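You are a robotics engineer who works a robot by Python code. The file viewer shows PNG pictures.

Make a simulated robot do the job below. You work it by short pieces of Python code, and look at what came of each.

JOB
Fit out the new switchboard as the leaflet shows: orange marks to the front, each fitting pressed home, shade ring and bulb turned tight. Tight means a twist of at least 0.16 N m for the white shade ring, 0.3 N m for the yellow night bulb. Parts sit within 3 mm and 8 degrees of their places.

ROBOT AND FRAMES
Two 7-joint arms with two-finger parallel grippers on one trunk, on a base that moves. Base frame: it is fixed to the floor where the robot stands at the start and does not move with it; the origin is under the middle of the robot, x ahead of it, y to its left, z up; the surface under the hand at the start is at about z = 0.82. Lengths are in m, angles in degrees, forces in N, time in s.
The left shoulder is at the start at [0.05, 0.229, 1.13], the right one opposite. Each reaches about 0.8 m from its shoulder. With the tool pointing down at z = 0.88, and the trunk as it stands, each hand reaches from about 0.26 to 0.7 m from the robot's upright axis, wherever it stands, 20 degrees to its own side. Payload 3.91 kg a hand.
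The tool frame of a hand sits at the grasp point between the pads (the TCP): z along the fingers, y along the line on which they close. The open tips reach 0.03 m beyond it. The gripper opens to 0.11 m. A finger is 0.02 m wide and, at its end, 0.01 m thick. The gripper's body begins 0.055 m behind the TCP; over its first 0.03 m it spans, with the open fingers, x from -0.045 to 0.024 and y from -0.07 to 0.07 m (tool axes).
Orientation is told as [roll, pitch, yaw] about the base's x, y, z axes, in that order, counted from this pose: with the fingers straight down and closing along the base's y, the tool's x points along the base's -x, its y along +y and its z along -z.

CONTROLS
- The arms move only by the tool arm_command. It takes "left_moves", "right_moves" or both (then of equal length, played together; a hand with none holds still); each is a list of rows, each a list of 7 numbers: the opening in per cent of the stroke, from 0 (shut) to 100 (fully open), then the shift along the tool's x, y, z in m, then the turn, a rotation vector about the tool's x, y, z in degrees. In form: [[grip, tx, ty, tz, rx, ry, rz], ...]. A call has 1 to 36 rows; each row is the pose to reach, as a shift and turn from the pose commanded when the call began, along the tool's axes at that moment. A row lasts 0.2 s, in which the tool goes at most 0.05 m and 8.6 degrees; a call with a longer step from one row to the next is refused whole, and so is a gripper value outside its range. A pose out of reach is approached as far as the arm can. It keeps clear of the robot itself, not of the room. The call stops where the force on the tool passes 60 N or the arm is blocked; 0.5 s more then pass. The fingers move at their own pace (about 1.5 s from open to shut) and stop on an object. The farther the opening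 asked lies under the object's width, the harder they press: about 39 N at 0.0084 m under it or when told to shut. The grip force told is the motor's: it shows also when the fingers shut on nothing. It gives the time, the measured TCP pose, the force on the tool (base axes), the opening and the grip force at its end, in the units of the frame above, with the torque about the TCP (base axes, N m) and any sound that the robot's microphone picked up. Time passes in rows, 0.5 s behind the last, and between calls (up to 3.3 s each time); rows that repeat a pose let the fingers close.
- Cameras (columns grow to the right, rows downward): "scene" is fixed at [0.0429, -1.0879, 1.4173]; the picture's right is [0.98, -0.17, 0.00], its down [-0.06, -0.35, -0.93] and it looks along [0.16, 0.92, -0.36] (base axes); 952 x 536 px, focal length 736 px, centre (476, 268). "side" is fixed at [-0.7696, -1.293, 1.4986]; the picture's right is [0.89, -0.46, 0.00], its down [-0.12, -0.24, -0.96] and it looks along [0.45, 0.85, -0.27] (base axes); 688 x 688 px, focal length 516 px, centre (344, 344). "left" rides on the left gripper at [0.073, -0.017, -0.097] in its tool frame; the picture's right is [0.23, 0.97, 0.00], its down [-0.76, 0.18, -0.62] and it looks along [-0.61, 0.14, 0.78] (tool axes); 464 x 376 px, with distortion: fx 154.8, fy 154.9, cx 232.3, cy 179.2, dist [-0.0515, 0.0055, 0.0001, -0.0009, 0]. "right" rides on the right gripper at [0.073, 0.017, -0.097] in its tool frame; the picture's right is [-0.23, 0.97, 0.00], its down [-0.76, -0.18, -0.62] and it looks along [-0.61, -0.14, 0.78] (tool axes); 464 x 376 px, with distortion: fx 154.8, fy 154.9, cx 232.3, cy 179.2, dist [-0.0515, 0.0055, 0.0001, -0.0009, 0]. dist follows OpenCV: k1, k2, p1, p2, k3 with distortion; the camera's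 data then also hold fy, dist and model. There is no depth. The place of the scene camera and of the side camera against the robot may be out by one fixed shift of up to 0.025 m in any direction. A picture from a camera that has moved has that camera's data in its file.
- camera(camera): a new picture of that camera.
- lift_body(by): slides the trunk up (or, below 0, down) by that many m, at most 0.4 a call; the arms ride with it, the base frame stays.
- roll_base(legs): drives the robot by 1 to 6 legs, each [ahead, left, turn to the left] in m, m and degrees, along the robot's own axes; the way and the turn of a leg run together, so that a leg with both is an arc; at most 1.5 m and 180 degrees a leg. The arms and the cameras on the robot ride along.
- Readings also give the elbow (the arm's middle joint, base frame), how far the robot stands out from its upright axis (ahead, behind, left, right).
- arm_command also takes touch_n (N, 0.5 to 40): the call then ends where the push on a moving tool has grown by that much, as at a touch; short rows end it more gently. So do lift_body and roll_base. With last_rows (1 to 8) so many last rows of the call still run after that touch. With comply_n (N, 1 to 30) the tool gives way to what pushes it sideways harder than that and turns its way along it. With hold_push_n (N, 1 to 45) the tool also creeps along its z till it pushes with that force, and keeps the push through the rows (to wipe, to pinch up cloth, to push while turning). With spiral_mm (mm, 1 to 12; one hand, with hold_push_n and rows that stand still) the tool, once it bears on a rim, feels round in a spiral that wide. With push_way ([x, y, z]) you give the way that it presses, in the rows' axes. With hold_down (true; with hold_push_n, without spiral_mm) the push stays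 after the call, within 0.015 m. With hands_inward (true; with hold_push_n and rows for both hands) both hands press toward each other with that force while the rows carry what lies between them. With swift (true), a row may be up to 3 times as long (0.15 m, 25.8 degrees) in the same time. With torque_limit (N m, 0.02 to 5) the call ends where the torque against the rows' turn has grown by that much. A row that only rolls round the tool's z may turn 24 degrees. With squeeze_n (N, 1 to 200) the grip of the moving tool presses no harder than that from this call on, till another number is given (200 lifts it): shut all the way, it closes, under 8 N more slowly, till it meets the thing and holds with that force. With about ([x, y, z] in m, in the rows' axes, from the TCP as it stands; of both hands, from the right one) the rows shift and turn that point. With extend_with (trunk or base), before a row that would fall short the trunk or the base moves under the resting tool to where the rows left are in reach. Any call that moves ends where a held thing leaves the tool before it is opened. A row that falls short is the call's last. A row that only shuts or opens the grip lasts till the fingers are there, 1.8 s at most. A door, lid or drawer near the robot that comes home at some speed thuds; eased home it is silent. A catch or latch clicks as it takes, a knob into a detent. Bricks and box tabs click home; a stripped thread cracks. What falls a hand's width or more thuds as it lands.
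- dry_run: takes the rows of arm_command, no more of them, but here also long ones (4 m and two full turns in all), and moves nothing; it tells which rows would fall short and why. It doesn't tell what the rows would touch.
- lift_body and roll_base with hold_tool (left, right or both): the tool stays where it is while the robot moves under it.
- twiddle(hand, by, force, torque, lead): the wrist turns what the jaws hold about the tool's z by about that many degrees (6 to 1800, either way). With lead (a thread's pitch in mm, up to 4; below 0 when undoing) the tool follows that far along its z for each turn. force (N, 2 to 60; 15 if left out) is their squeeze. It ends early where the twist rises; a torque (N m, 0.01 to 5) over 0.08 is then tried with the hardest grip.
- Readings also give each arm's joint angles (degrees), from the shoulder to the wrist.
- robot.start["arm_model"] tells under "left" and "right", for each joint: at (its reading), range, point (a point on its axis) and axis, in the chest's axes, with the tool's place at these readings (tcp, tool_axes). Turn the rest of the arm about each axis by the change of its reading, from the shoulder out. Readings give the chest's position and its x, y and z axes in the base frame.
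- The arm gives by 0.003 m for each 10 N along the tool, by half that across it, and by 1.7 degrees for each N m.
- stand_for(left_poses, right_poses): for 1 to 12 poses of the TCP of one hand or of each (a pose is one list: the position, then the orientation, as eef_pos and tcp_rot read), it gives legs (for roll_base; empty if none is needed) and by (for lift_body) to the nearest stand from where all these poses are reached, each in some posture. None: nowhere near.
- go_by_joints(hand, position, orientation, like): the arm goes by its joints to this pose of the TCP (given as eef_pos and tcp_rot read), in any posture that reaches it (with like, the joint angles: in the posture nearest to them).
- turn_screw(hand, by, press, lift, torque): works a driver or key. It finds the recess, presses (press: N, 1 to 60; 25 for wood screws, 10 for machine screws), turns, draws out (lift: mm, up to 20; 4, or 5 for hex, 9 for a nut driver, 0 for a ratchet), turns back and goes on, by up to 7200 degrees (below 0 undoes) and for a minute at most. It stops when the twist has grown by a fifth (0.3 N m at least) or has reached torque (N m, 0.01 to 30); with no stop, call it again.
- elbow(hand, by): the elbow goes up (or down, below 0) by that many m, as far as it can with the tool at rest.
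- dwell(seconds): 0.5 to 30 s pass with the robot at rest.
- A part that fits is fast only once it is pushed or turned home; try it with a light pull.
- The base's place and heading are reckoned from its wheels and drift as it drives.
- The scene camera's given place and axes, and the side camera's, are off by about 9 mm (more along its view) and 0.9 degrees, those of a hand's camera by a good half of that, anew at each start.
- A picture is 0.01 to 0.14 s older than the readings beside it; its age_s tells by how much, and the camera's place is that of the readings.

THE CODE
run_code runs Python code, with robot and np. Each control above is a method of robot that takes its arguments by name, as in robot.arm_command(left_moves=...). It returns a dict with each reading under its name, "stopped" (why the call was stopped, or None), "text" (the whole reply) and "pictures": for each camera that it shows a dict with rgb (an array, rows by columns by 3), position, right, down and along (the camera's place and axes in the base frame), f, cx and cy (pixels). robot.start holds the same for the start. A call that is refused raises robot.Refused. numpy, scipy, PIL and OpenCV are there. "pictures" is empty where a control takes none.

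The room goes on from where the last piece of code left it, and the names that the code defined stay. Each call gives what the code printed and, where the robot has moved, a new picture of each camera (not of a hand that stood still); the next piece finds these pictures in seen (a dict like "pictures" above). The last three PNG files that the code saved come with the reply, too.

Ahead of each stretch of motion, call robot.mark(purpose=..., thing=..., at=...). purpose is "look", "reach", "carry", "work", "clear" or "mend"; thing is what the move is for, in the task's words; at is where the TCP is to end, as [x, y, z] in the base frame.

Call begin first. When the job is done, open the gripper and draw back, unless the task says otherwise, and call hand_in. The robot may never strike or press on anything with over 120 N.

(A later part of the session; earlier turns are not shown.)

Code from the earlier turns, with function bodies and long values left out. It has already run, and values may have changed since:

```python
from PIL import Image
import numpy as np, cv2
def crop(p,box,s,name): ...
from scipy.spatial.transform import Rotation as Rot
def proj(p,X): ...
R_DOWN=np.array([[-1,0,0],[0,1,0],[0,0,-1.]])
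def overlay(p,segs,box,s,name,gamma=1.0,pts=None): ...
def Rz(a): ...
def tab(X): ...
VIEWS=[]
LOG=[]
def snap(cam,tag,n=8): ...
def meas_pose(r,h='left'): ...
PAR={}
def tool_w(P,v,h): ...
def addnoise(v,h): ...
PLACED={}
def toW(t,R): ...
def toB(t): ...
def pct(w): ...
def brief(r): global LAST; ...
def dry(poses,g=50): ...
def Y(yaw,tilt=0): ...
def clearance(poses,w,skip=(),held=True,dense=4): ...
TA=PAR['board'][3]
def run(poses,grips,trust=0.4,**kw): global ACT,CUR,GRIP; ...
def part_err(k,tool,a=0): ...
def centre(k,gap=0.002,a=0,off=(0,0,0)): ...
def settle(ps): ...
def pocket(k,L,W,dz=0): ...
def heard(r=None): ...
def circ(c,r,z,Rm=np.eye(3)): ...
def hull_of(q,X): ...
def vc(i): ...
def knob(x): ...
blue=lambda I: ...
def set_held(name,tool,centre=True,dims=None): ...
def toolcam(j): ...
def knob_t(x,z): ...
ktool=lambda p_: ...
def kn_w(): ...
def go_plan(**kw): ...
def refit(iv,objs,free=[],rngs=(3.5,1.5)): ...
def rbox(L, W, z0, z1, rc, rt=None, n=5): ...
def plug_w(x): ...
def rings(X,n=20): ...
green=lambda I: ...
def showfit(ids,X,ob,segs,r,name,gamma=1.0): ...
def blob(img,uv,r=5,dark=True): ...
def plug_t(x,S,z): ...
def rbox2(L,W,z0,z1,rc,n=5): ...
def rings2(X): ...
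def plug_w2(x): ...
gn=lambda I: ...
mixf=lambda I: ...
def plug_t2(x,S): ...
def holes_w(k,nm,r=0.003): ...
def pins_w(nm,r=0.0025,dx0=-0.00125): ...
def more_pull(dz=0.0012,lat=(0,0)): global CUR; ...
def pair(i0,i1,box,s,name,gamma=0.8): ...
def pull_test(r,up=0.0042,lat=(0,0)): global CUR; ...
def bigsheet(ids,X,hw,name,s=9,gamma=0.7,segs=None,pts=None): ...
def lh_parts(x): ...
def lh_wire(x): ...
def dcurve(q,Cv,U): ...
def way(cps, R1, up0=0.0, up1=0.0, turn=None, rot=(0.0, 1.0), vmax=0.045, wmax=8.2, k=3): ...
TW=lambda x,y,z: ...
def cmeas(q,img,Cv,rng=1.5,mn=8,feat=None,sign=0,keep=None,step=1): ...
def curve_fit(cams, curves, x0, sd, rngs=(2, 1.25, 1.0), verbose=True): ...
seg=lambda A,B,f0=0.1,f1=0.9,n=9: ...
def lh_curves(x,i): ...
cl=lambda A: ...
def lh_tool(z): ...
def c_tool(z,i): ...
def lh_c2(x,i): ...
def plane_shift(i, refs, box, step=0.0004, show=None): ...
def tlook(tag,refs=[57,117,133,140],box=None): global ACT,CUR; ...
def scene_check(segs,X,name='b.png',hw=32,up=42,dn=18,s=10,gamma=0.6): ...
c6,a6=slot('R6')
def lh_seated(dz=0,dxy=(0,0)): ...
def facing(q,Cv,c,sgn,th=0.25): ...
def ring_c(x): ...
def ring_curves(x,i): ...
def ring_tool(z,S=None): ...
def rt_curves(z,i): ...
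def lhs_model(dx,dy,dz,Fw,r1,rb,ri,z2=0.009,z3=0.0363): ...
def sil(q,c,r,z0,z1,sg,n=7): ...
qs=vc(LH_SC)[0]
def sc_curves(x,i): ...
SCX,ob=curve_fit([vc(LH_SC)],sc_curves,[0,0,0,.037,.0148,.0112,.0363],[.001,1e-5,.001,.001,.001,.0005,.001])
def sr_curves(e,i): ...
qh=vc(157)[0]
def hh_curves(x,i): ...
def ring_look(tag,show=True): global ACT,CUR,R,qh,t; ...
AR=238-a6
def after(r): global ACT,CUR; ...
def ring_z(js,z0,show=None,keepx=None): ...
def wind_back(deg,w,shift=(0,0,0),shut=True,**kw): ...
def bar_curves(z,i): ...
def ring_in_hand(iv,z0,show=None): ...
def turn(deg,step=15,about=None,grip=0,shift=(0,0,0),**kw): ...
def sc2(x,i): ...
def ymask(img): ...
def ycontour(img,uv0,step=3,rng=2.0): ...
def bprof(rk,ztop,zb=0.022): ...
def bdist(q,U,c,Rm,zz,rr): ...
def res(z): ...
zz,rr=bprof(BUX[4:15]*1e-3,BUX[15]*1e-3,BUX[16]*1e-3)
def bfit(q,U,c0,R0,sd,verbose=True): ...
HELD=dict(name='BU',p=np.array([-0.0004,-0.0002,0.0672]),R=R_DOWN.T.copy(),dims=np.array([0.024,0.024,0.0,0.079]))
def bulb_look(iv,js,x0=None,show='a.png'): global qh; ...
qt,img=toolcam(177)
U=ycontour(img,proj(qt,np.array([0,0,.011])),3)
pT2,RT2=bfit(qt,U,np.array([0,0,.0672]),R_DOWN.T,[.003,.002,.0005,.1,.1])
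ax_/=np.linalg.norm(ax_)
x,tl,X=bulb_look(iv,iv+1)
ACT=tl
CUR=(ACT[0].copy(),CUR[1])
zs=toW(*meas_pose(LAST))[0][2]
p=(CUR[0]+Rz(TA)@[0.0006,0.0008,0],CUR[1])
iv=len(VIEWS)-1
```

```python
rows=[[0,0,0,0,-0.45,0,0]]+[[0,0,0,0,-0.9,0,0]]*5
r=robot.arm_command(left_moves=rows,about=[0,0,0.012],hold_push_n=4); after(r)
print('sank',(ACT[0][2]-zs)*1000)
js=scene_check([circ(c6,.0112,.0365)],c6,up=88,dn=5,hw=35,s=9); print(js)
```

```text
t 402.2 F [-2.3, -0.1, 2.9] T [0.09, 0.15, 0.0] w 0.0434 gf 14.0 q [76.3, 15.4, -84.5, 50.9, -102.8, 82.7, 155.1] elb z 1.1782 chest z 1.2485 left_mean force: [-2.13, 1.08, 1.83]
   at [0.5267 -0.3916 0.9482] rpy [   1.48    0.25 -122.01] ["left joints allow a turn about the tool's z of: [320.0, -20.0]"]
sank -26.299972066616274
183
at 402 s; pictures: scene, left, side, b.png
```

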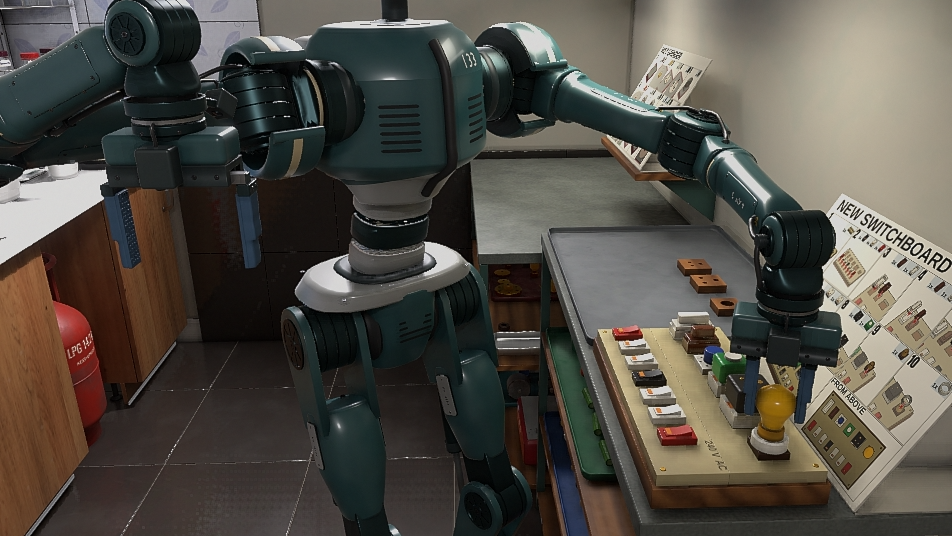

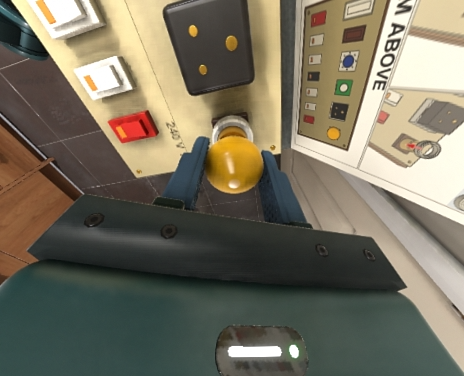

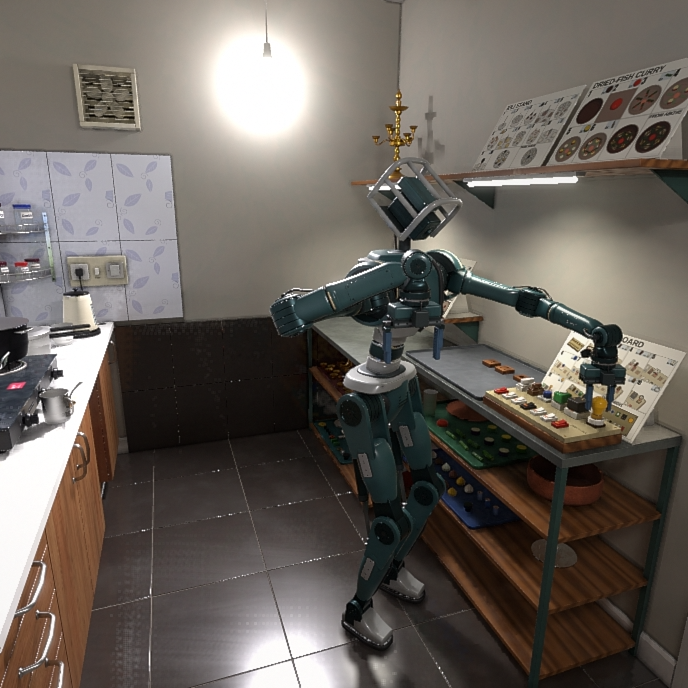

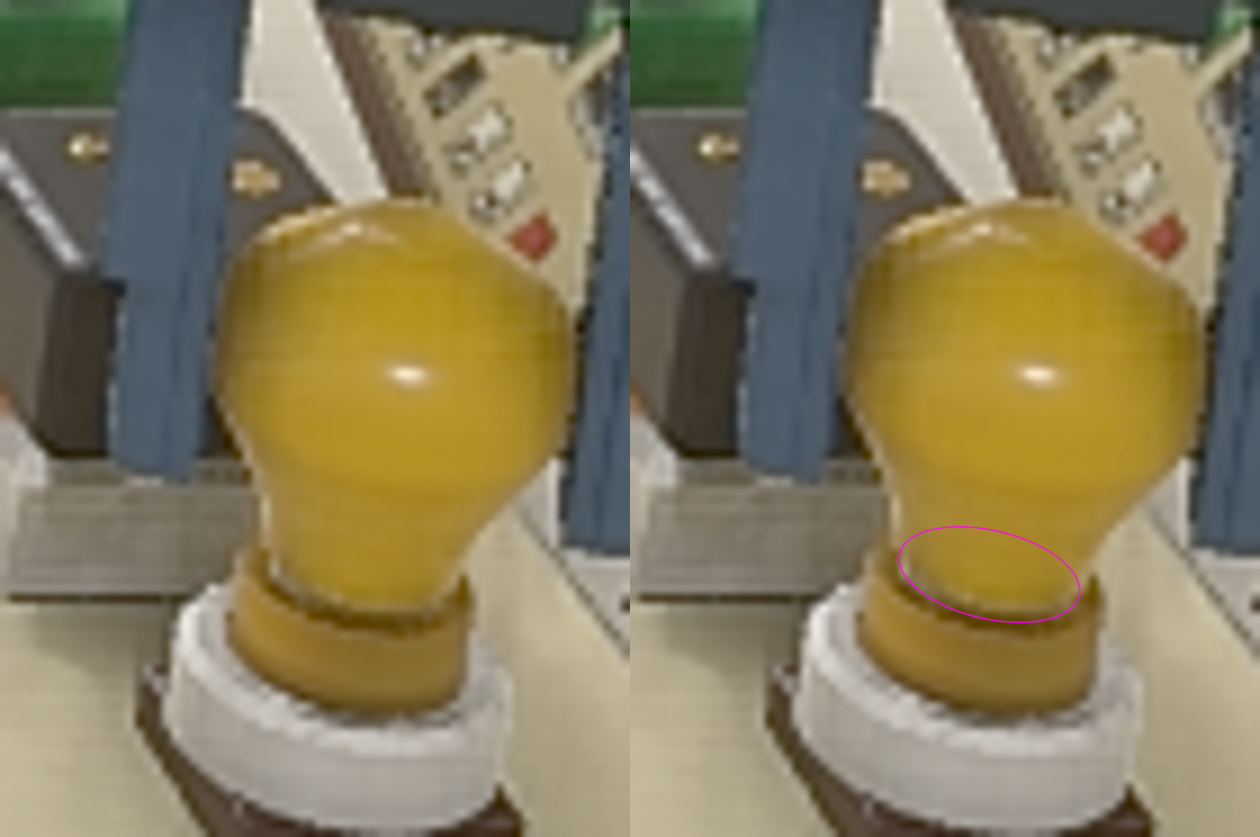

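```python
rows=[[0,0,0,0,0.9,-0.1,0]]+[[0,0,0,0,1.7,-0.2,0]]*3
r=robot.arm_command(left_moves=rows,about=[0,0,0.012],hold_push_n=4); after(r)
print('sank',(ACT[0][2]-zs)*1000)
def bulb_scene(js,x0=(0,0,-0.0225),show=None):
    q,img=vc(js); top=c6+[0,0,.0363]; U=ycontour(img,proj(q,top+[0,0,.033]),2)
    c0=top+Rz(TA)@np.array(x0); d,zk=bdist(q,U,c0,np.eye(3),zz,rr); U=U[(np.abs(d)<0.003)&(zk>0.028)]
    cS,RS_=bfit(q,U,c0,Rz(TA),[.002,.0001,.004,.05,.05],verbose=False); d=Rz(TA).T@(cS-top); print('bulb (scene) vs bore mm',np.round(d*1000,2),len(U))
    if show: uv=proj(q,c6); overlay(q,[circ(cS,r__,z__) for z__,r__ in zip(zz[::48],rr[::48])],(int(uv[0])-30,int(uv[1])-78,int(uv[0])+40,int(uv[1])+10),9,show,0.7,U)
    return d
snap('scene','bulb on thread'); d0=bulb_scene(len(VIEWS)-1,show='a.png')
```

```text
t 403.2 F [-2.3, 0.3, 5.3] T [-0.17, -0.21, 0.01] w 0.0434 gf 13.9 q [76.3, 15.2, -84.2, 50.2, -102.4, 82.8, 154.4] elb z 1.1767 chest z 1.2485 left_mean force: [-1.55, 0.09, 3.12]
   at [0.5270 -0.3911 0.9482] rpy [ 8.900e-01  1.000e-01 -1.221e+02] ["left joints allow a turn about the tool's z of: [320.0, -20.0]"]
sank -26.351779828121092
bulb (scene) vs bore mm [  0.11   0.   -22.23] 43
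at 403 s; pictures: scene, side, a.png
```

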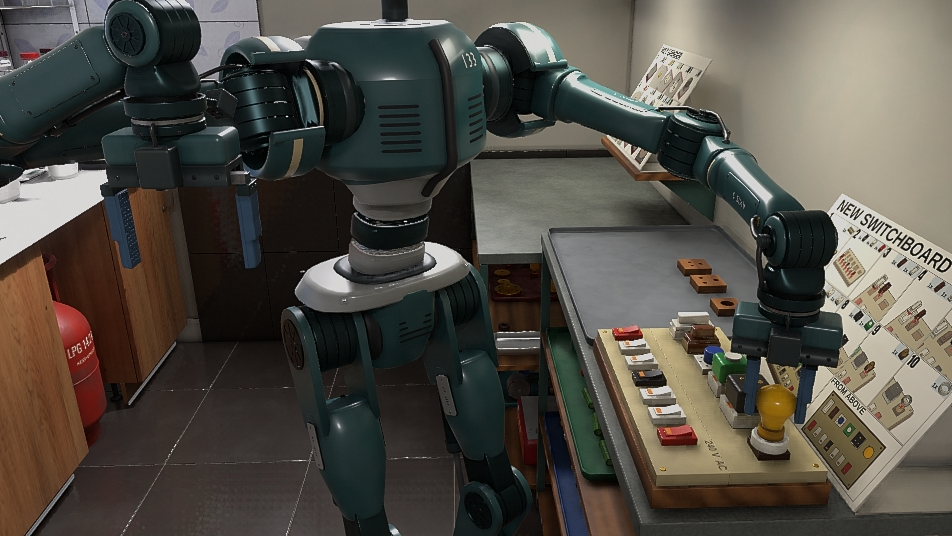

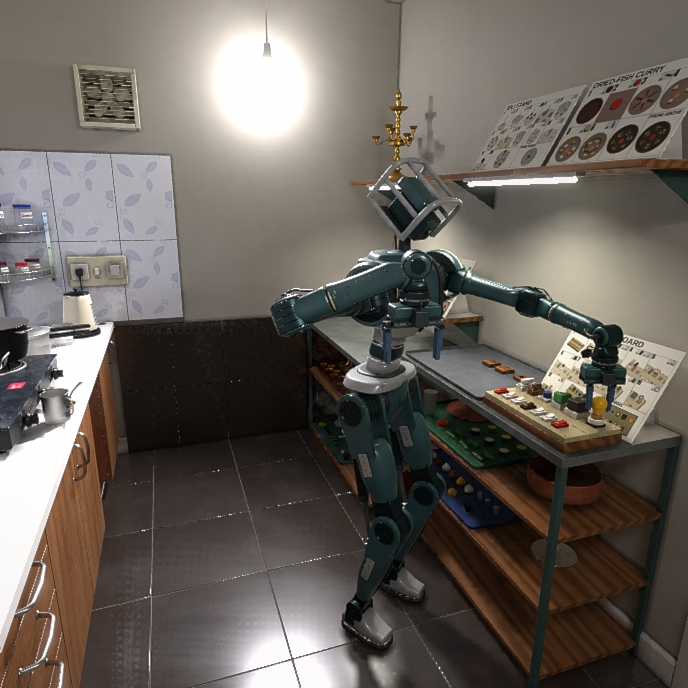

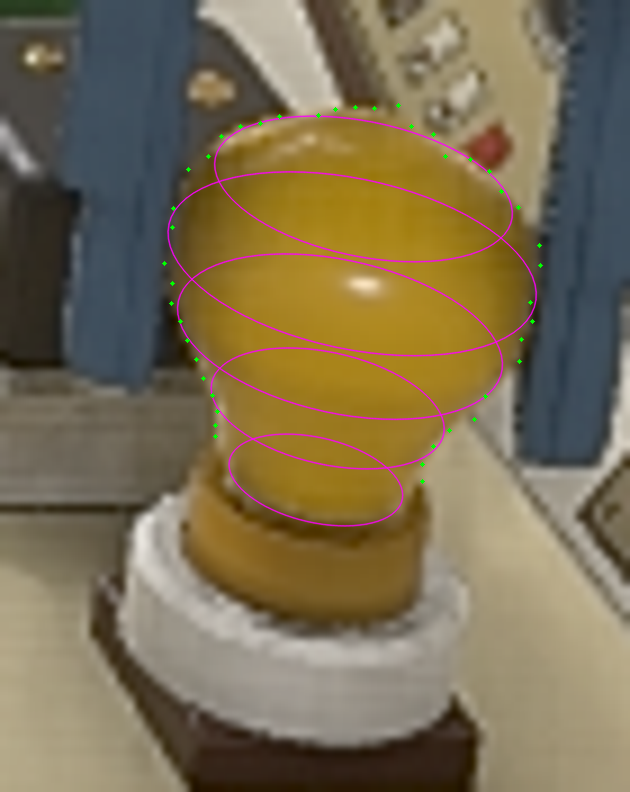

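```python
av=np.array([0,-0.0044,1.]); av/=np.linalg.norm(av); rows=[]
for th in np.arange(1,37)*8.4:
    Rk=Rot.from_rotvec(av*np.radians(th))*Rot.from_rotvec([np.radians(-0.85),0,0]); rv=Rk.as_rotvec(); an=np.linalg.norm(rv)
    if th>170 and rv[2]<0: rv=rv/an*(an-2*np.pi)
    rows.append([0,-0.0001,-0.0002,0,*np.degrees(rv).tolist()])
print(np.round(rows[20:23],2),np.round(rows[-1],2))
robot.mark(purpose='work',thing='yellow night bulb',at=toB(ACT[0]-[0,0,0.004]))
z_=ACT[0][2]; j7=LAST['left_joint angles'][6]
try:
    r=robot.arm_command(left_moves=rows,about=[-0.0003,0,0.012],hold_push_n=4,torque_limit=0.14,squeeze_n=11); after(r)
    print('turned',j7-r['left_joint angles'][6],'sank',(z_-ACT[0][2])*1000)
    snap('scene','bulb turn 1'); d1=bulb_scene(len(VIEWS)-1,x0=(0,0,-0.024),show='a.png')
except robot.Refused as e: print('refused',e)
```

```text
[[ 0.0000e+00 -0.0000e+00 -0.0000e+00  0.0000e+00 -4.0000e-02 -2.0800e+00
   1.7639e+02]
 [ 0.0000e+00 -0.0000e+00 -0.0000e+00  0.0000e+00  6.0000e-02 -2.1800e+00
   1.8479e+02]
 [ 0.0000e+00 -0.0000e+00 -0.0000e+00  0.0000e+00  1.7000e-01 -2.2800e+00
   1.9319e+02]] [  0.    -0.    -0.     0.     4.08  -3.57 302.35]
t 404.9 F [-1.1, -0.9, 0.1] T [0.02, 0.02, -0.16] w 0.0434 gf 14.0 q [76.8, 15.9, -85.4, 51.1, -100.9, 81.7, 116.1] elb z 1.1822 chest z 1.2483 stopped in row 6 (left hand): the torque grew by the amount asked; the commanded pose is now the measured one
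   at [0.5268 -0.3916 0.9471] rpy [ 9.300e-01 -6.000e-02 -1.607e+02] ["left joints allow a turn about the tool's z of: [280.0, -60.0]"]
turned 38.30000000000001 sank 1.0922993540473103
bulb (scene) vs bore mm [ -0.45   0.   -23.09] 34
at 405 s; pictures: scene, left, side, a.png
```

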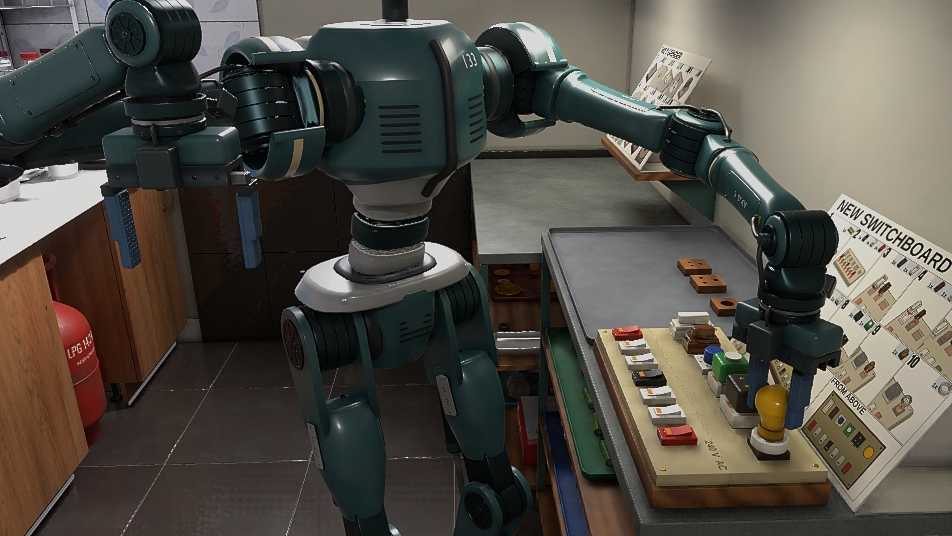

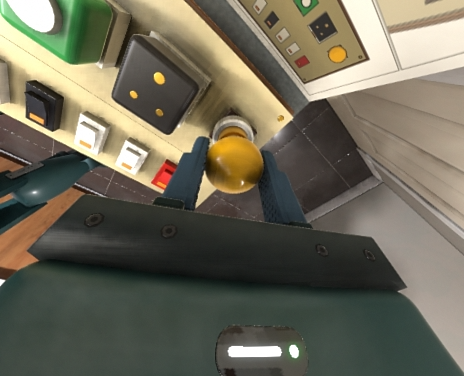

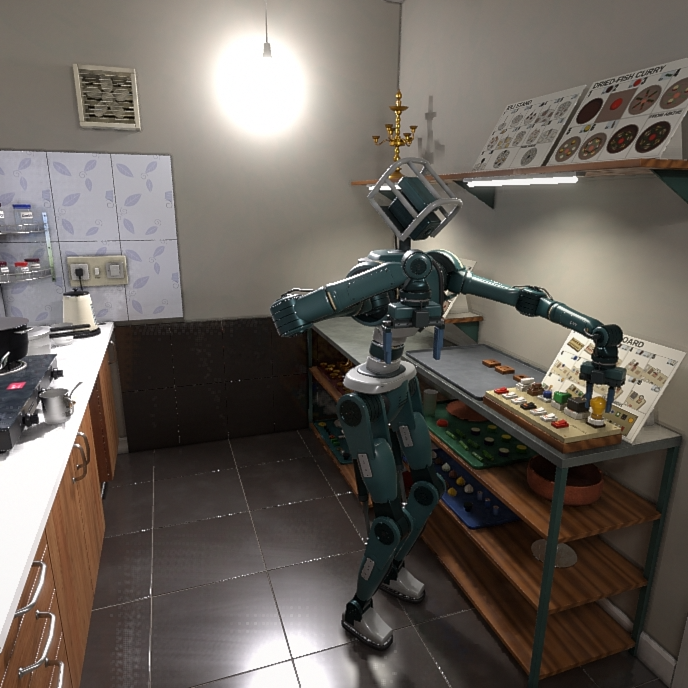

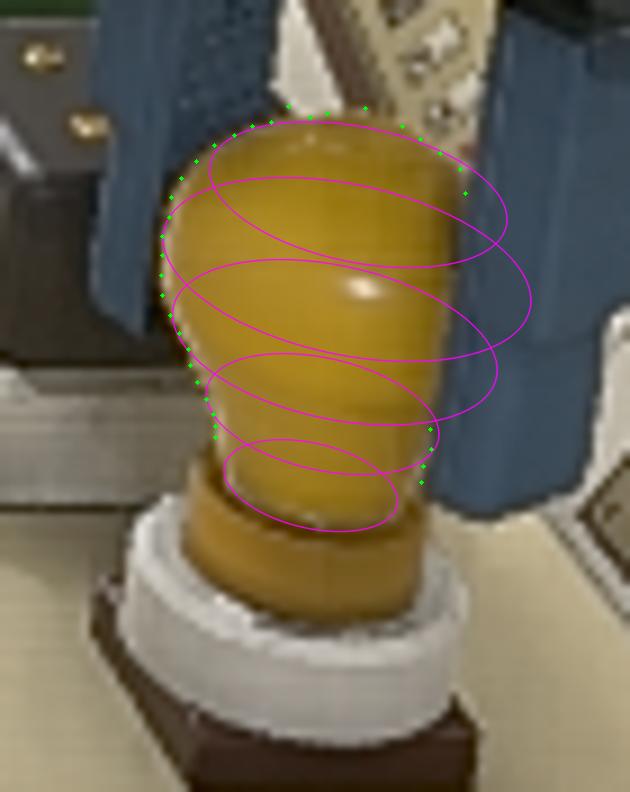

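```python
def tighten(deg,n=5,**kw):
    av=np.array([0,-0.016,1.]); rows=[[0,0,0,0,*(av*a).tolist()] for a in np.r_[np.linspace(0,deg,n+1)[1:],deg,deg]]
    j7=LAST['left_joint angles'][6]; y0=ACT[1].copy(); r=robot.arm_command(left_moves=rows,about=[-0.0003,0,0.012],**kw); after(r)
    print('   hand turned',round(-np.degrees(Rot.from_matrix(ACT[1]@y0.T).as_rotvec()[2]),2),'twist',r['left_ft_torque'][2]); return r
r=tighten(1.5,5,squeeze_n=26,hold_push_n=3,torque_limit=0.65)
```

```text
t 406.5 F [0.3, 0.0, 1.9] T [0.01, 0.0, 0.17] w 0.0433 gf 22.6 q [76.8, 15.8, -85.5, 50.9, -100.8, 81.7, 115.0] elb z 1.1822 chest z 1.2484 left_mean force: [-0.28, -0.29, 2.29]
   at [0.5270 -0.3914 0.9477] rpy [ 1.0200e+00 -6.0000e-02 -1.6163e+02] ["left joints allow a turn about the tool's z of: [280.0, -60.0]"]
   hand turned 0.92 twist 0.17
at 407 s; pictures: scene, side
```

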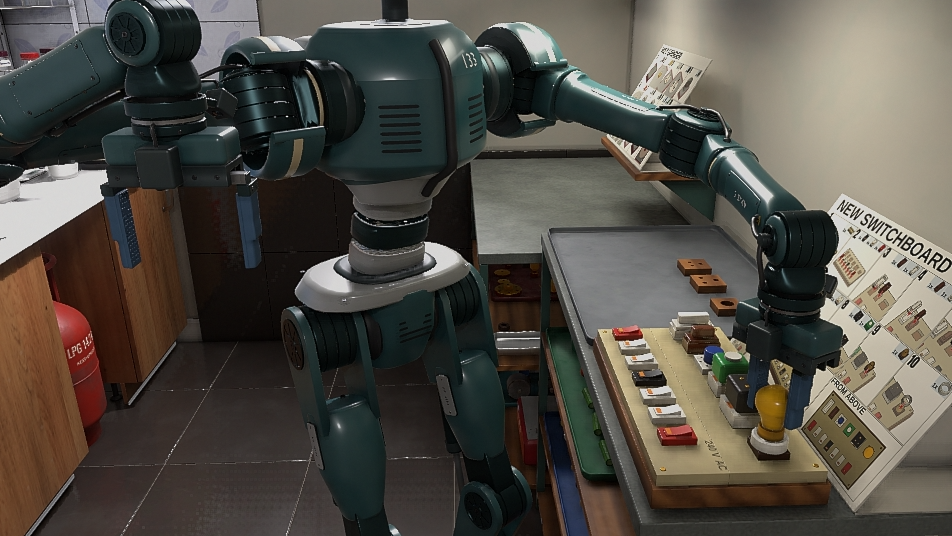

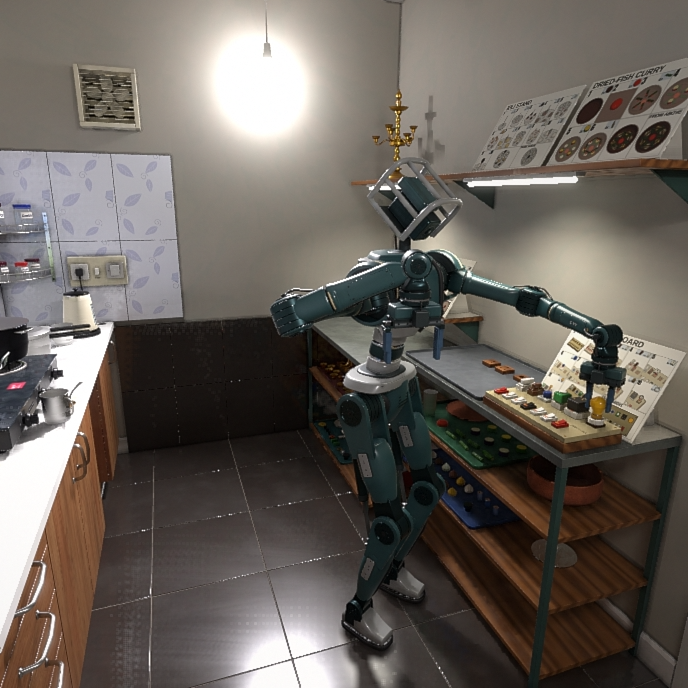

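```python
r=tighten(33,33,hold_push_n=3,torque_limit=0.22)
snap('scene','bulb turn 2'); d2=bulb_scene(len(VIEWS)-1,x0=(0,0,-0.0235),show='a.png')
```

```text
t 410.7 F [0.1, 0.0, 0.0] T [-0.03, -0.01, -0.11] w 0.0433 gf 22.9 q [76.9, 16.0, -85.9, 51.0, -100.2, 81.4, 100.3] elb z 1.1788 chest z 1.2472 stopped in row 17 (left hand): the torque grew by the amount asked; the commanded pose is now the measured one
   at [0.5270 -0.3914 0.9471] rpy [ 1.0900e+00 -3.0000e-02 -1.7639e+02] ["left joints allow a turn about the tool's z of: [270.0, -70.0]"]
   hand turned 14.76 twist -0.11
bulb (scene) vs bore mm [ -0.35   0.   -23.04] 28
at 411 s; pictures: scene, left, side, a.png
```

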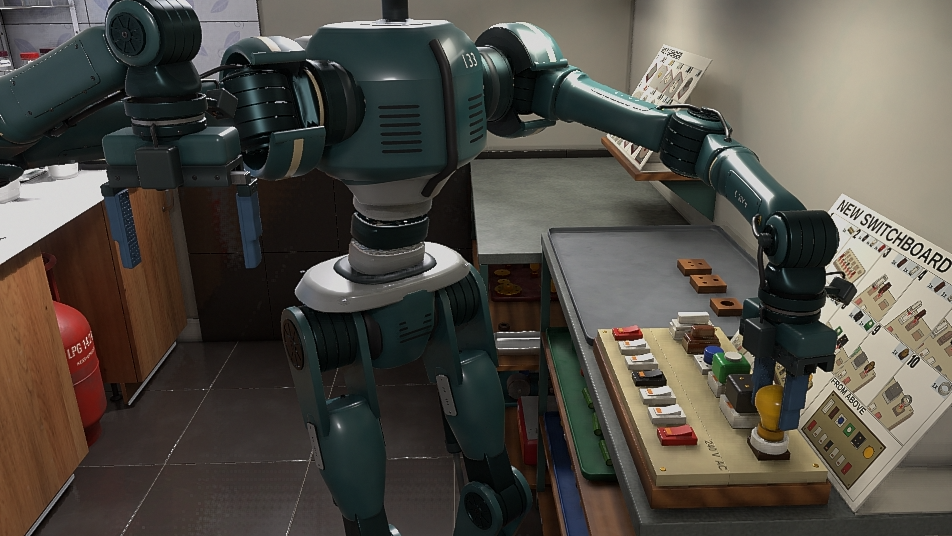

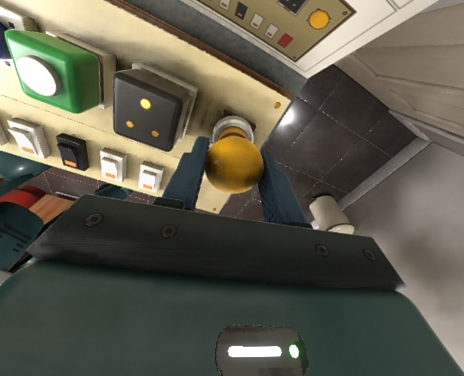

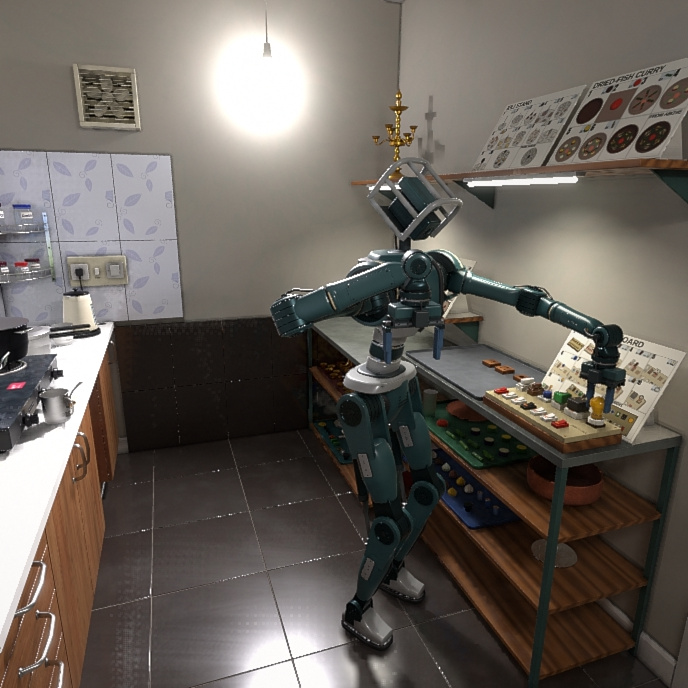

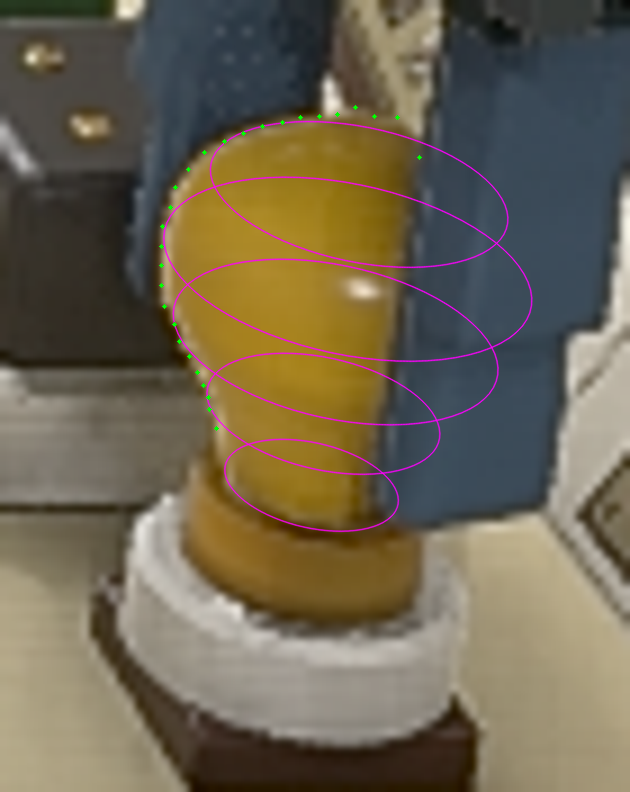

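```python
r=tighten(1.9,5,hold_push_n=2,torque_limit=0.7)
print([robot.camera(camera='scene').get('left_ft_torque') for _ in range(4)])
```

```text
t 413.1 F [-0.2, 0.4, 2.0] T [0.03, -0.03, 0.53] w 0.0433 gf 23.0 q [76.9, 15.9, -85.9, 50.8, -100.2, 81.4, 99.6] elb z 1.1788 chest z 1.2472 left_mean force: [-0.56, -0.3, 1.47]
   at [0.5273 -0.3916 0.9471] rpy [ 1.0600e+00 -6.0000e-02 -1.7686e+02] ["left joints allow a turn about the tool's z of: [270.0, -70.0]"]
   hand turned 0.47 twist 0.53
[None, None, None, None]
at 413 s; pictures: scene, side
```

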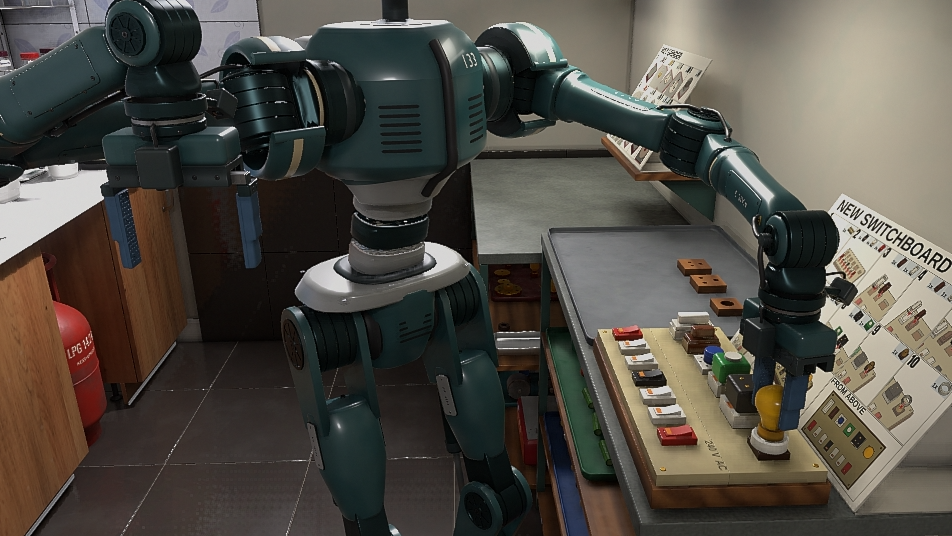

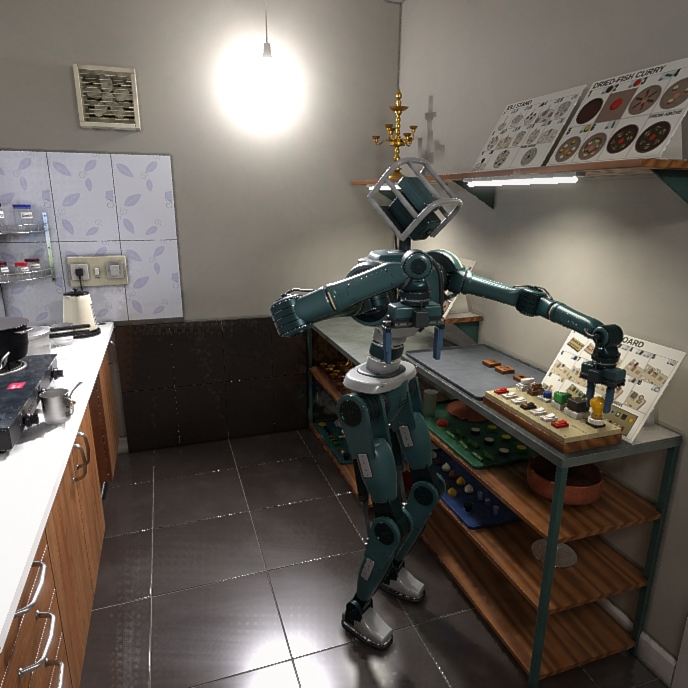

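```python
HELD_BU=HELD; HELD=None; PLACED['R6']=(LAST['t'],.040,.040,.092)
CUR=(ACT[0]-[0,0,0.0005],Rz(-0.9)@ACT[1]); t0=tab(CUR[0]); R1=Y(178); end=TW(.47,-.16,1.09)
ps=way([TW(t0[0],t0[1],1.05),TW(.54,-.26,1.085),end+Rz(TA)@[.02,-.03,0],end],R1,up0=0.06,up1=0.0)
k=np.clip((np.arange(len(ps))-2)/max(len(ps)-3,1),0,1); ws=0.058+(0.1104-0.058)*k
cl_=clearance(ps,ws); d_=dry(ps); print(len(ps),cl_,d_); print(np.round([tab(p[0]) for p in ps],3).tolist())
if 'every row' in d_ and min(v[0] for v in cl_.values())>1.5:
    robot.mark(purpose='clear',thing='yellow night bulb',at=toB(end))
    r=run([CUR]+settle(ps),[pct(0.058)]+[pct(w) for w in ws]+[100,100]); print(heard())
    snap('left','final'); iv=len(VIEWS)-1; addnoise(VIEWS[iv],'left'); crop(VIEWS[iv]['p'],(60,20,400,220),4,'a.png')
    snap('scene','final'); crop(VIEWS[-1]['p'],(585,290,845,520),5,'b.png')
    snap('side','final'); crop(VIEWS[-1]['p'],(470,340,640,460),7,'c.png')
```

```text
10 {'R5': (6.4, 0), 'R6': (6.7, 0), 'board': (51.7, 0), 'F7': (74.5, 0), 'F6': (78.4, 0)} every row is in reach
[[0.577, -0.313, 0.957], [0.577, -0.313, 0.984], [0.577, -0.313, 1.019], [0.566, -0.297, 1.053], [0.546, -0.268, 1.073], [0.523, -0.236, 1.083], [0.501, -0.205, 1.088], [0.484, -0.18, 1.09], [0.474, -0.166, 1.09], [0.47, -0.16, 1.09]]
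t 416.1 F [0.6, 0.8, -0.2] T [-0.02, -0.02, -0.02] w 0.1093 gf 0.0 q [85.9, 40.7, -78.9, 111.1, -89.7, 98.9, 129.1] elb z 1.2355 chest z 1.2472
   at [0.4434 -0.2243 1.0903] rpy [-7.0000e-02 -1.0000e-01  1.7752e+02] off mm [0.7 0.4 0.3] deg [ 0.07  0.09 -0.48]
[]
at 416 s; pictures: scene, left, side, a.png, b.png, c.png
```

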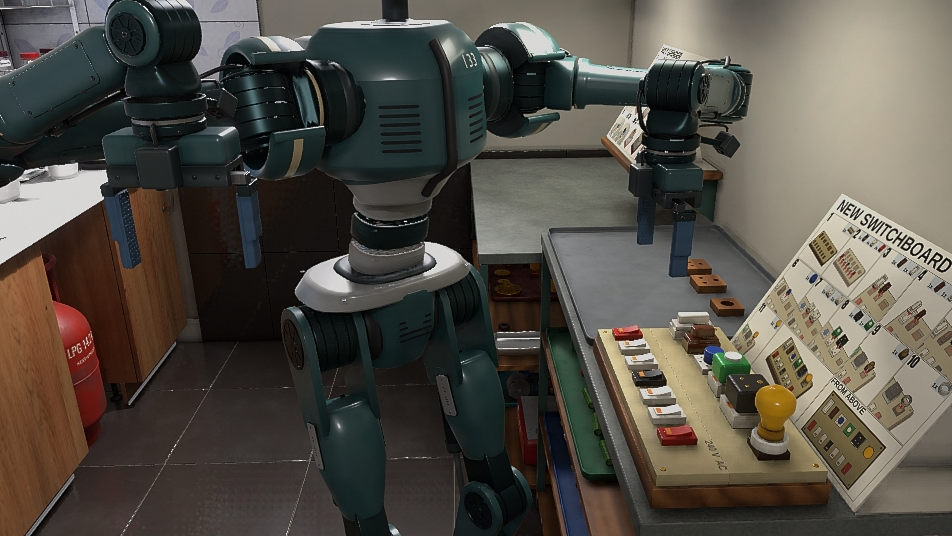

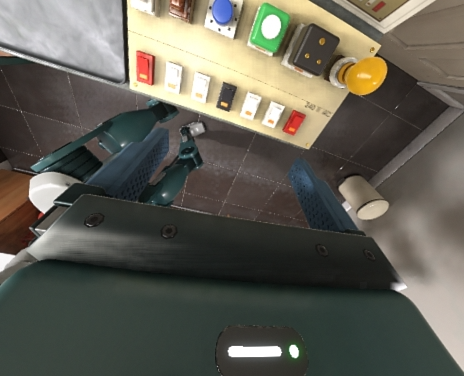

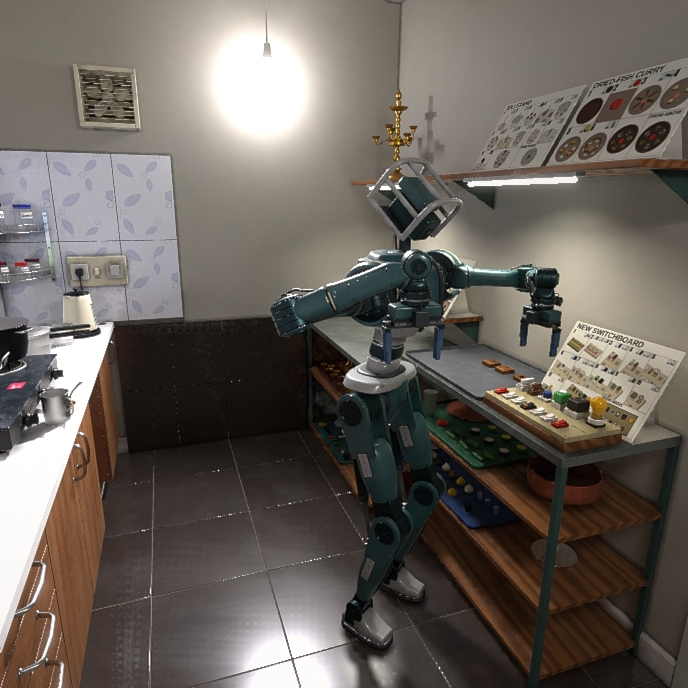

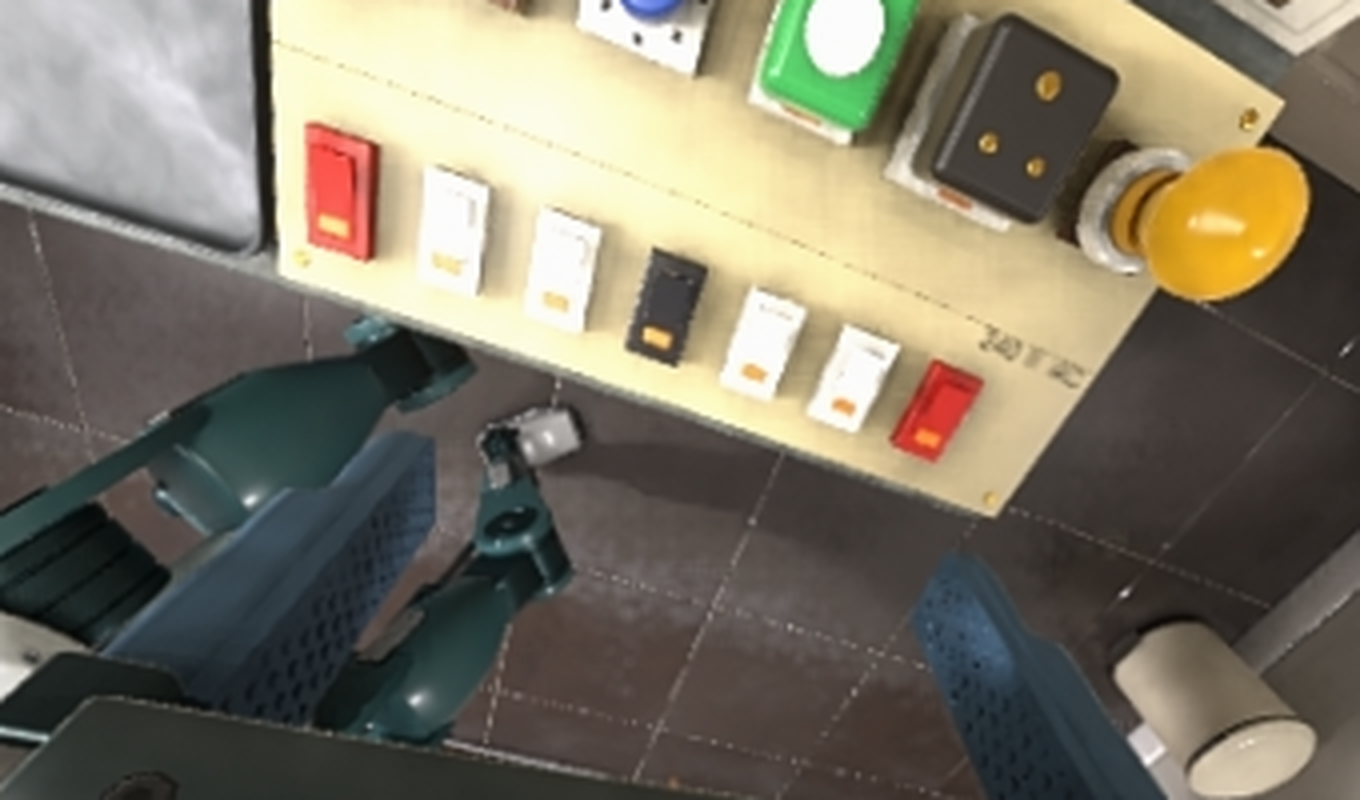

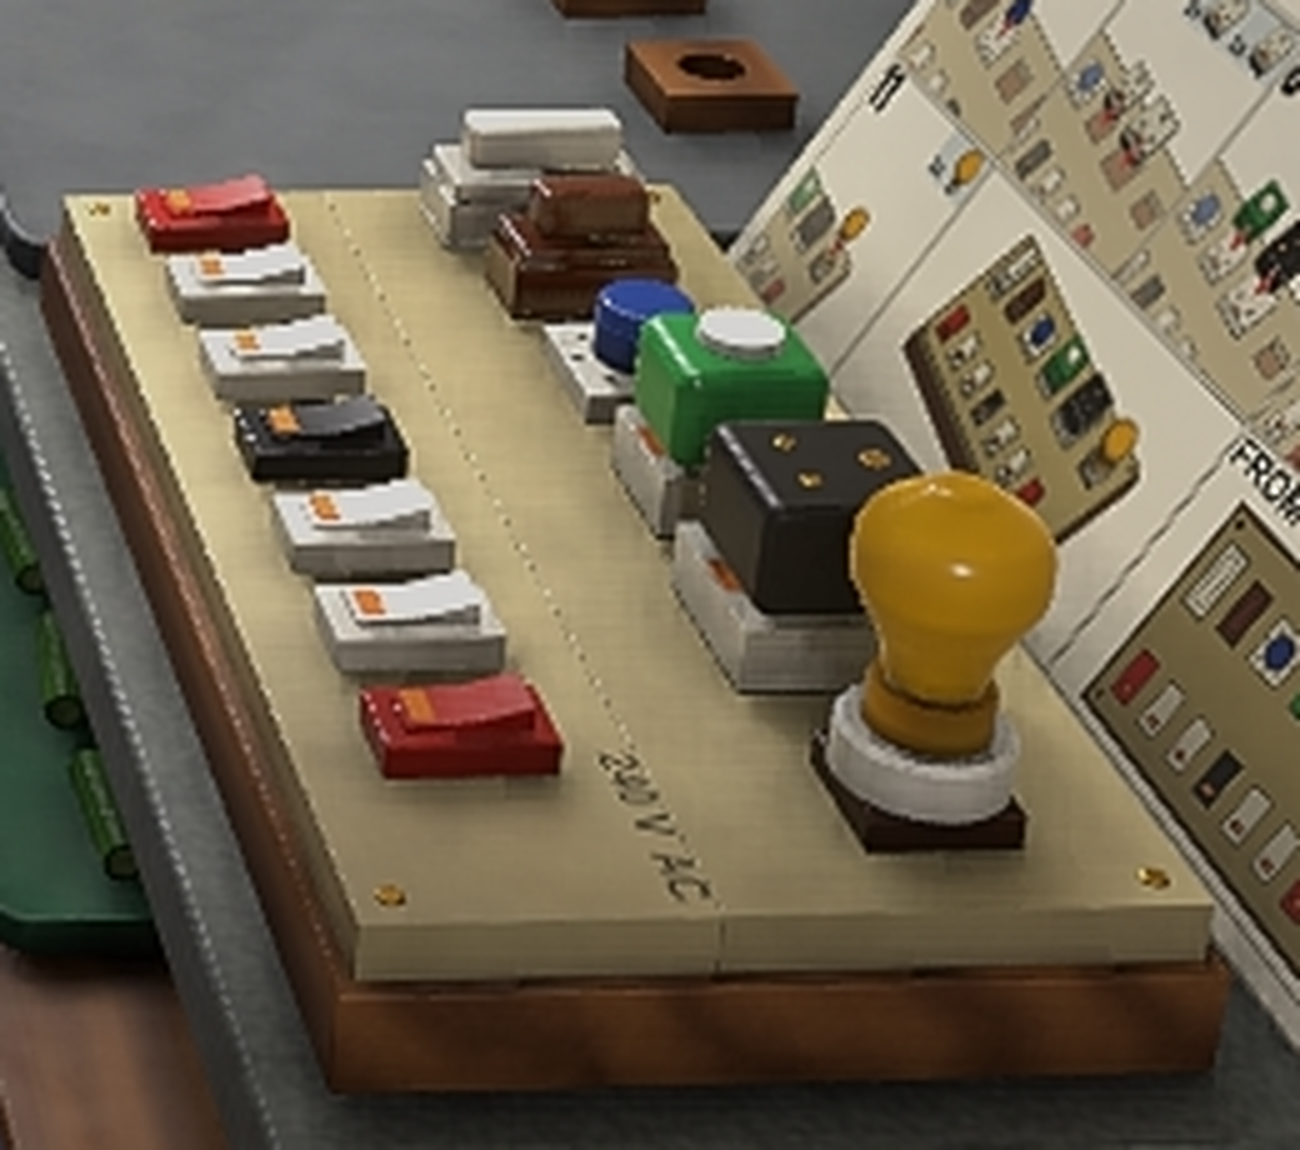

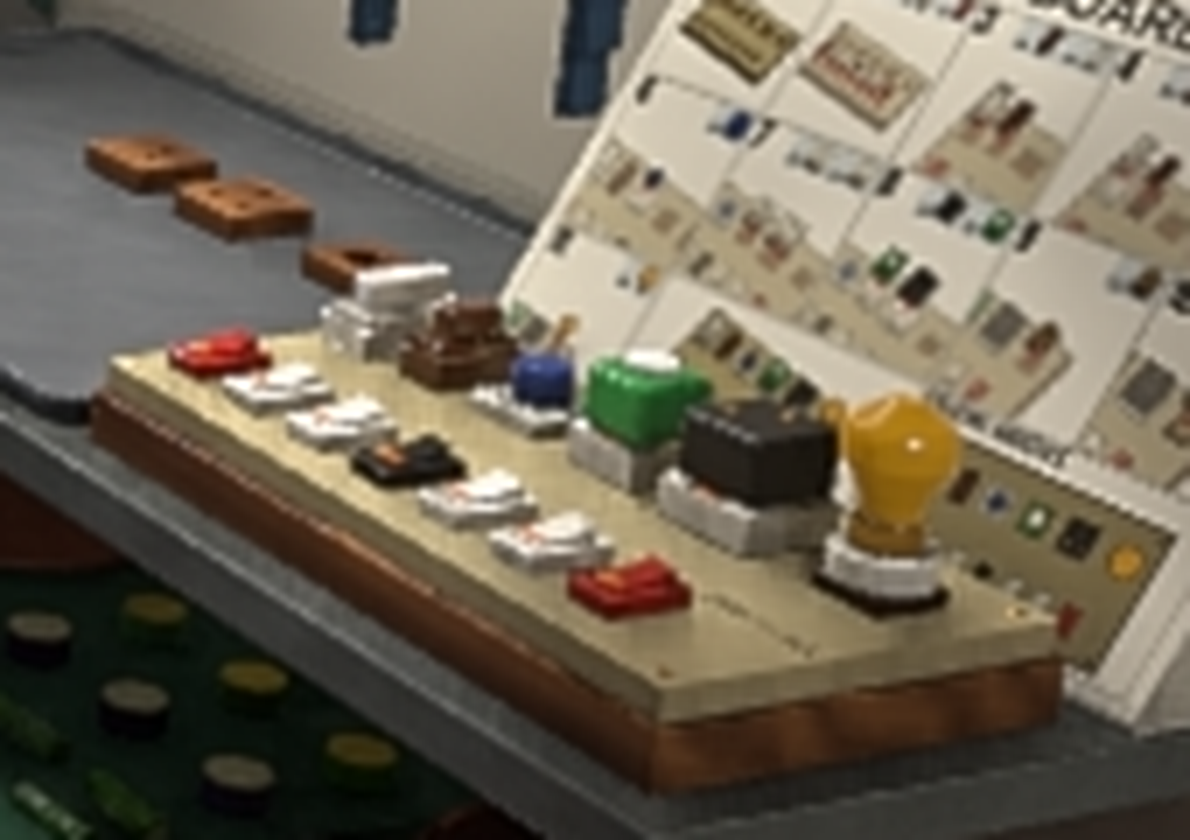

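```python
print([(l['t'],[x for x in l['text'].split('\n') if 'heard' in x]) for l in LOG if 'heard' in l['text']])
jf=[i for i,v in enumerate(VIEWS) if v['cam']=='scene'][-1]; q=vc(jf)[0]
segs=[]
for k,(t_,L,W,h) in PLACED.items():
    if k in('R6',): L=W=.0373
    segs+=pocket(k,L,W,0.0005)
overlay(q,segs,(595,300,815,480),6,'a.png',0.8)
d=bulb_scene(jf,x0=(0,0,-0.023)); print('ring gap mm',ring_z(jf,0.001)*1000-0.88)
a=VIEWS[14]['p']['f32']; b=VIEWS[jf]['p']['f32']; b=b*(a[400:,:250].mean()/b[400:,:250].mean())
Image.fromarray(np.vstack([np.hstack([a[150:,480:],b[150:,480:]]),np.hstack([np.abs(a-b)[150:,480:]*2,(a+b)[150:,480:]/2])]).clip(0,255).astype(np.uint8)).resize((1416,1158)).save('b.png')
```

```text
[(24.8, ['heard: snap']), (40.1, ['heard: snap']), (57.8, ['heard: snap']), (76.2, ['heard: snap']), (90.5, ['heard: snap']), (107.2, ['heard: snap']), (121.7, ['heard: snap']), (137.1, ['heard: snap']), (151.2, ['heard: snap']), (163.4, ['heard: snap, pop']), (176.5, ['heard: snap']), (192.8, ['heard: snap']), (193.7, ['heard: pop']), (200.7, ['heard: snap']), (214.7, ['heard: snap']), (229.2, ['heard: snap']), (246.2, ['heard: snap']), (260.4, ['heard: snap']), (277.1, ['heard: snap']), (293.0, ['heard: snap']), (294.1, ['heard: pop']), (302.4, ['heard: snap']), (318.7, ['heard: snap'])]
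bulb (scene) vs bore mm [-2.600e-01 -1.000e-02 -2.277e+01] 50
fit [2e-05, 0.00136] n [[11]] med 0.1
ring gap mm 0.47852845363568297
at 416 s; pictures: a.png, b.png
```

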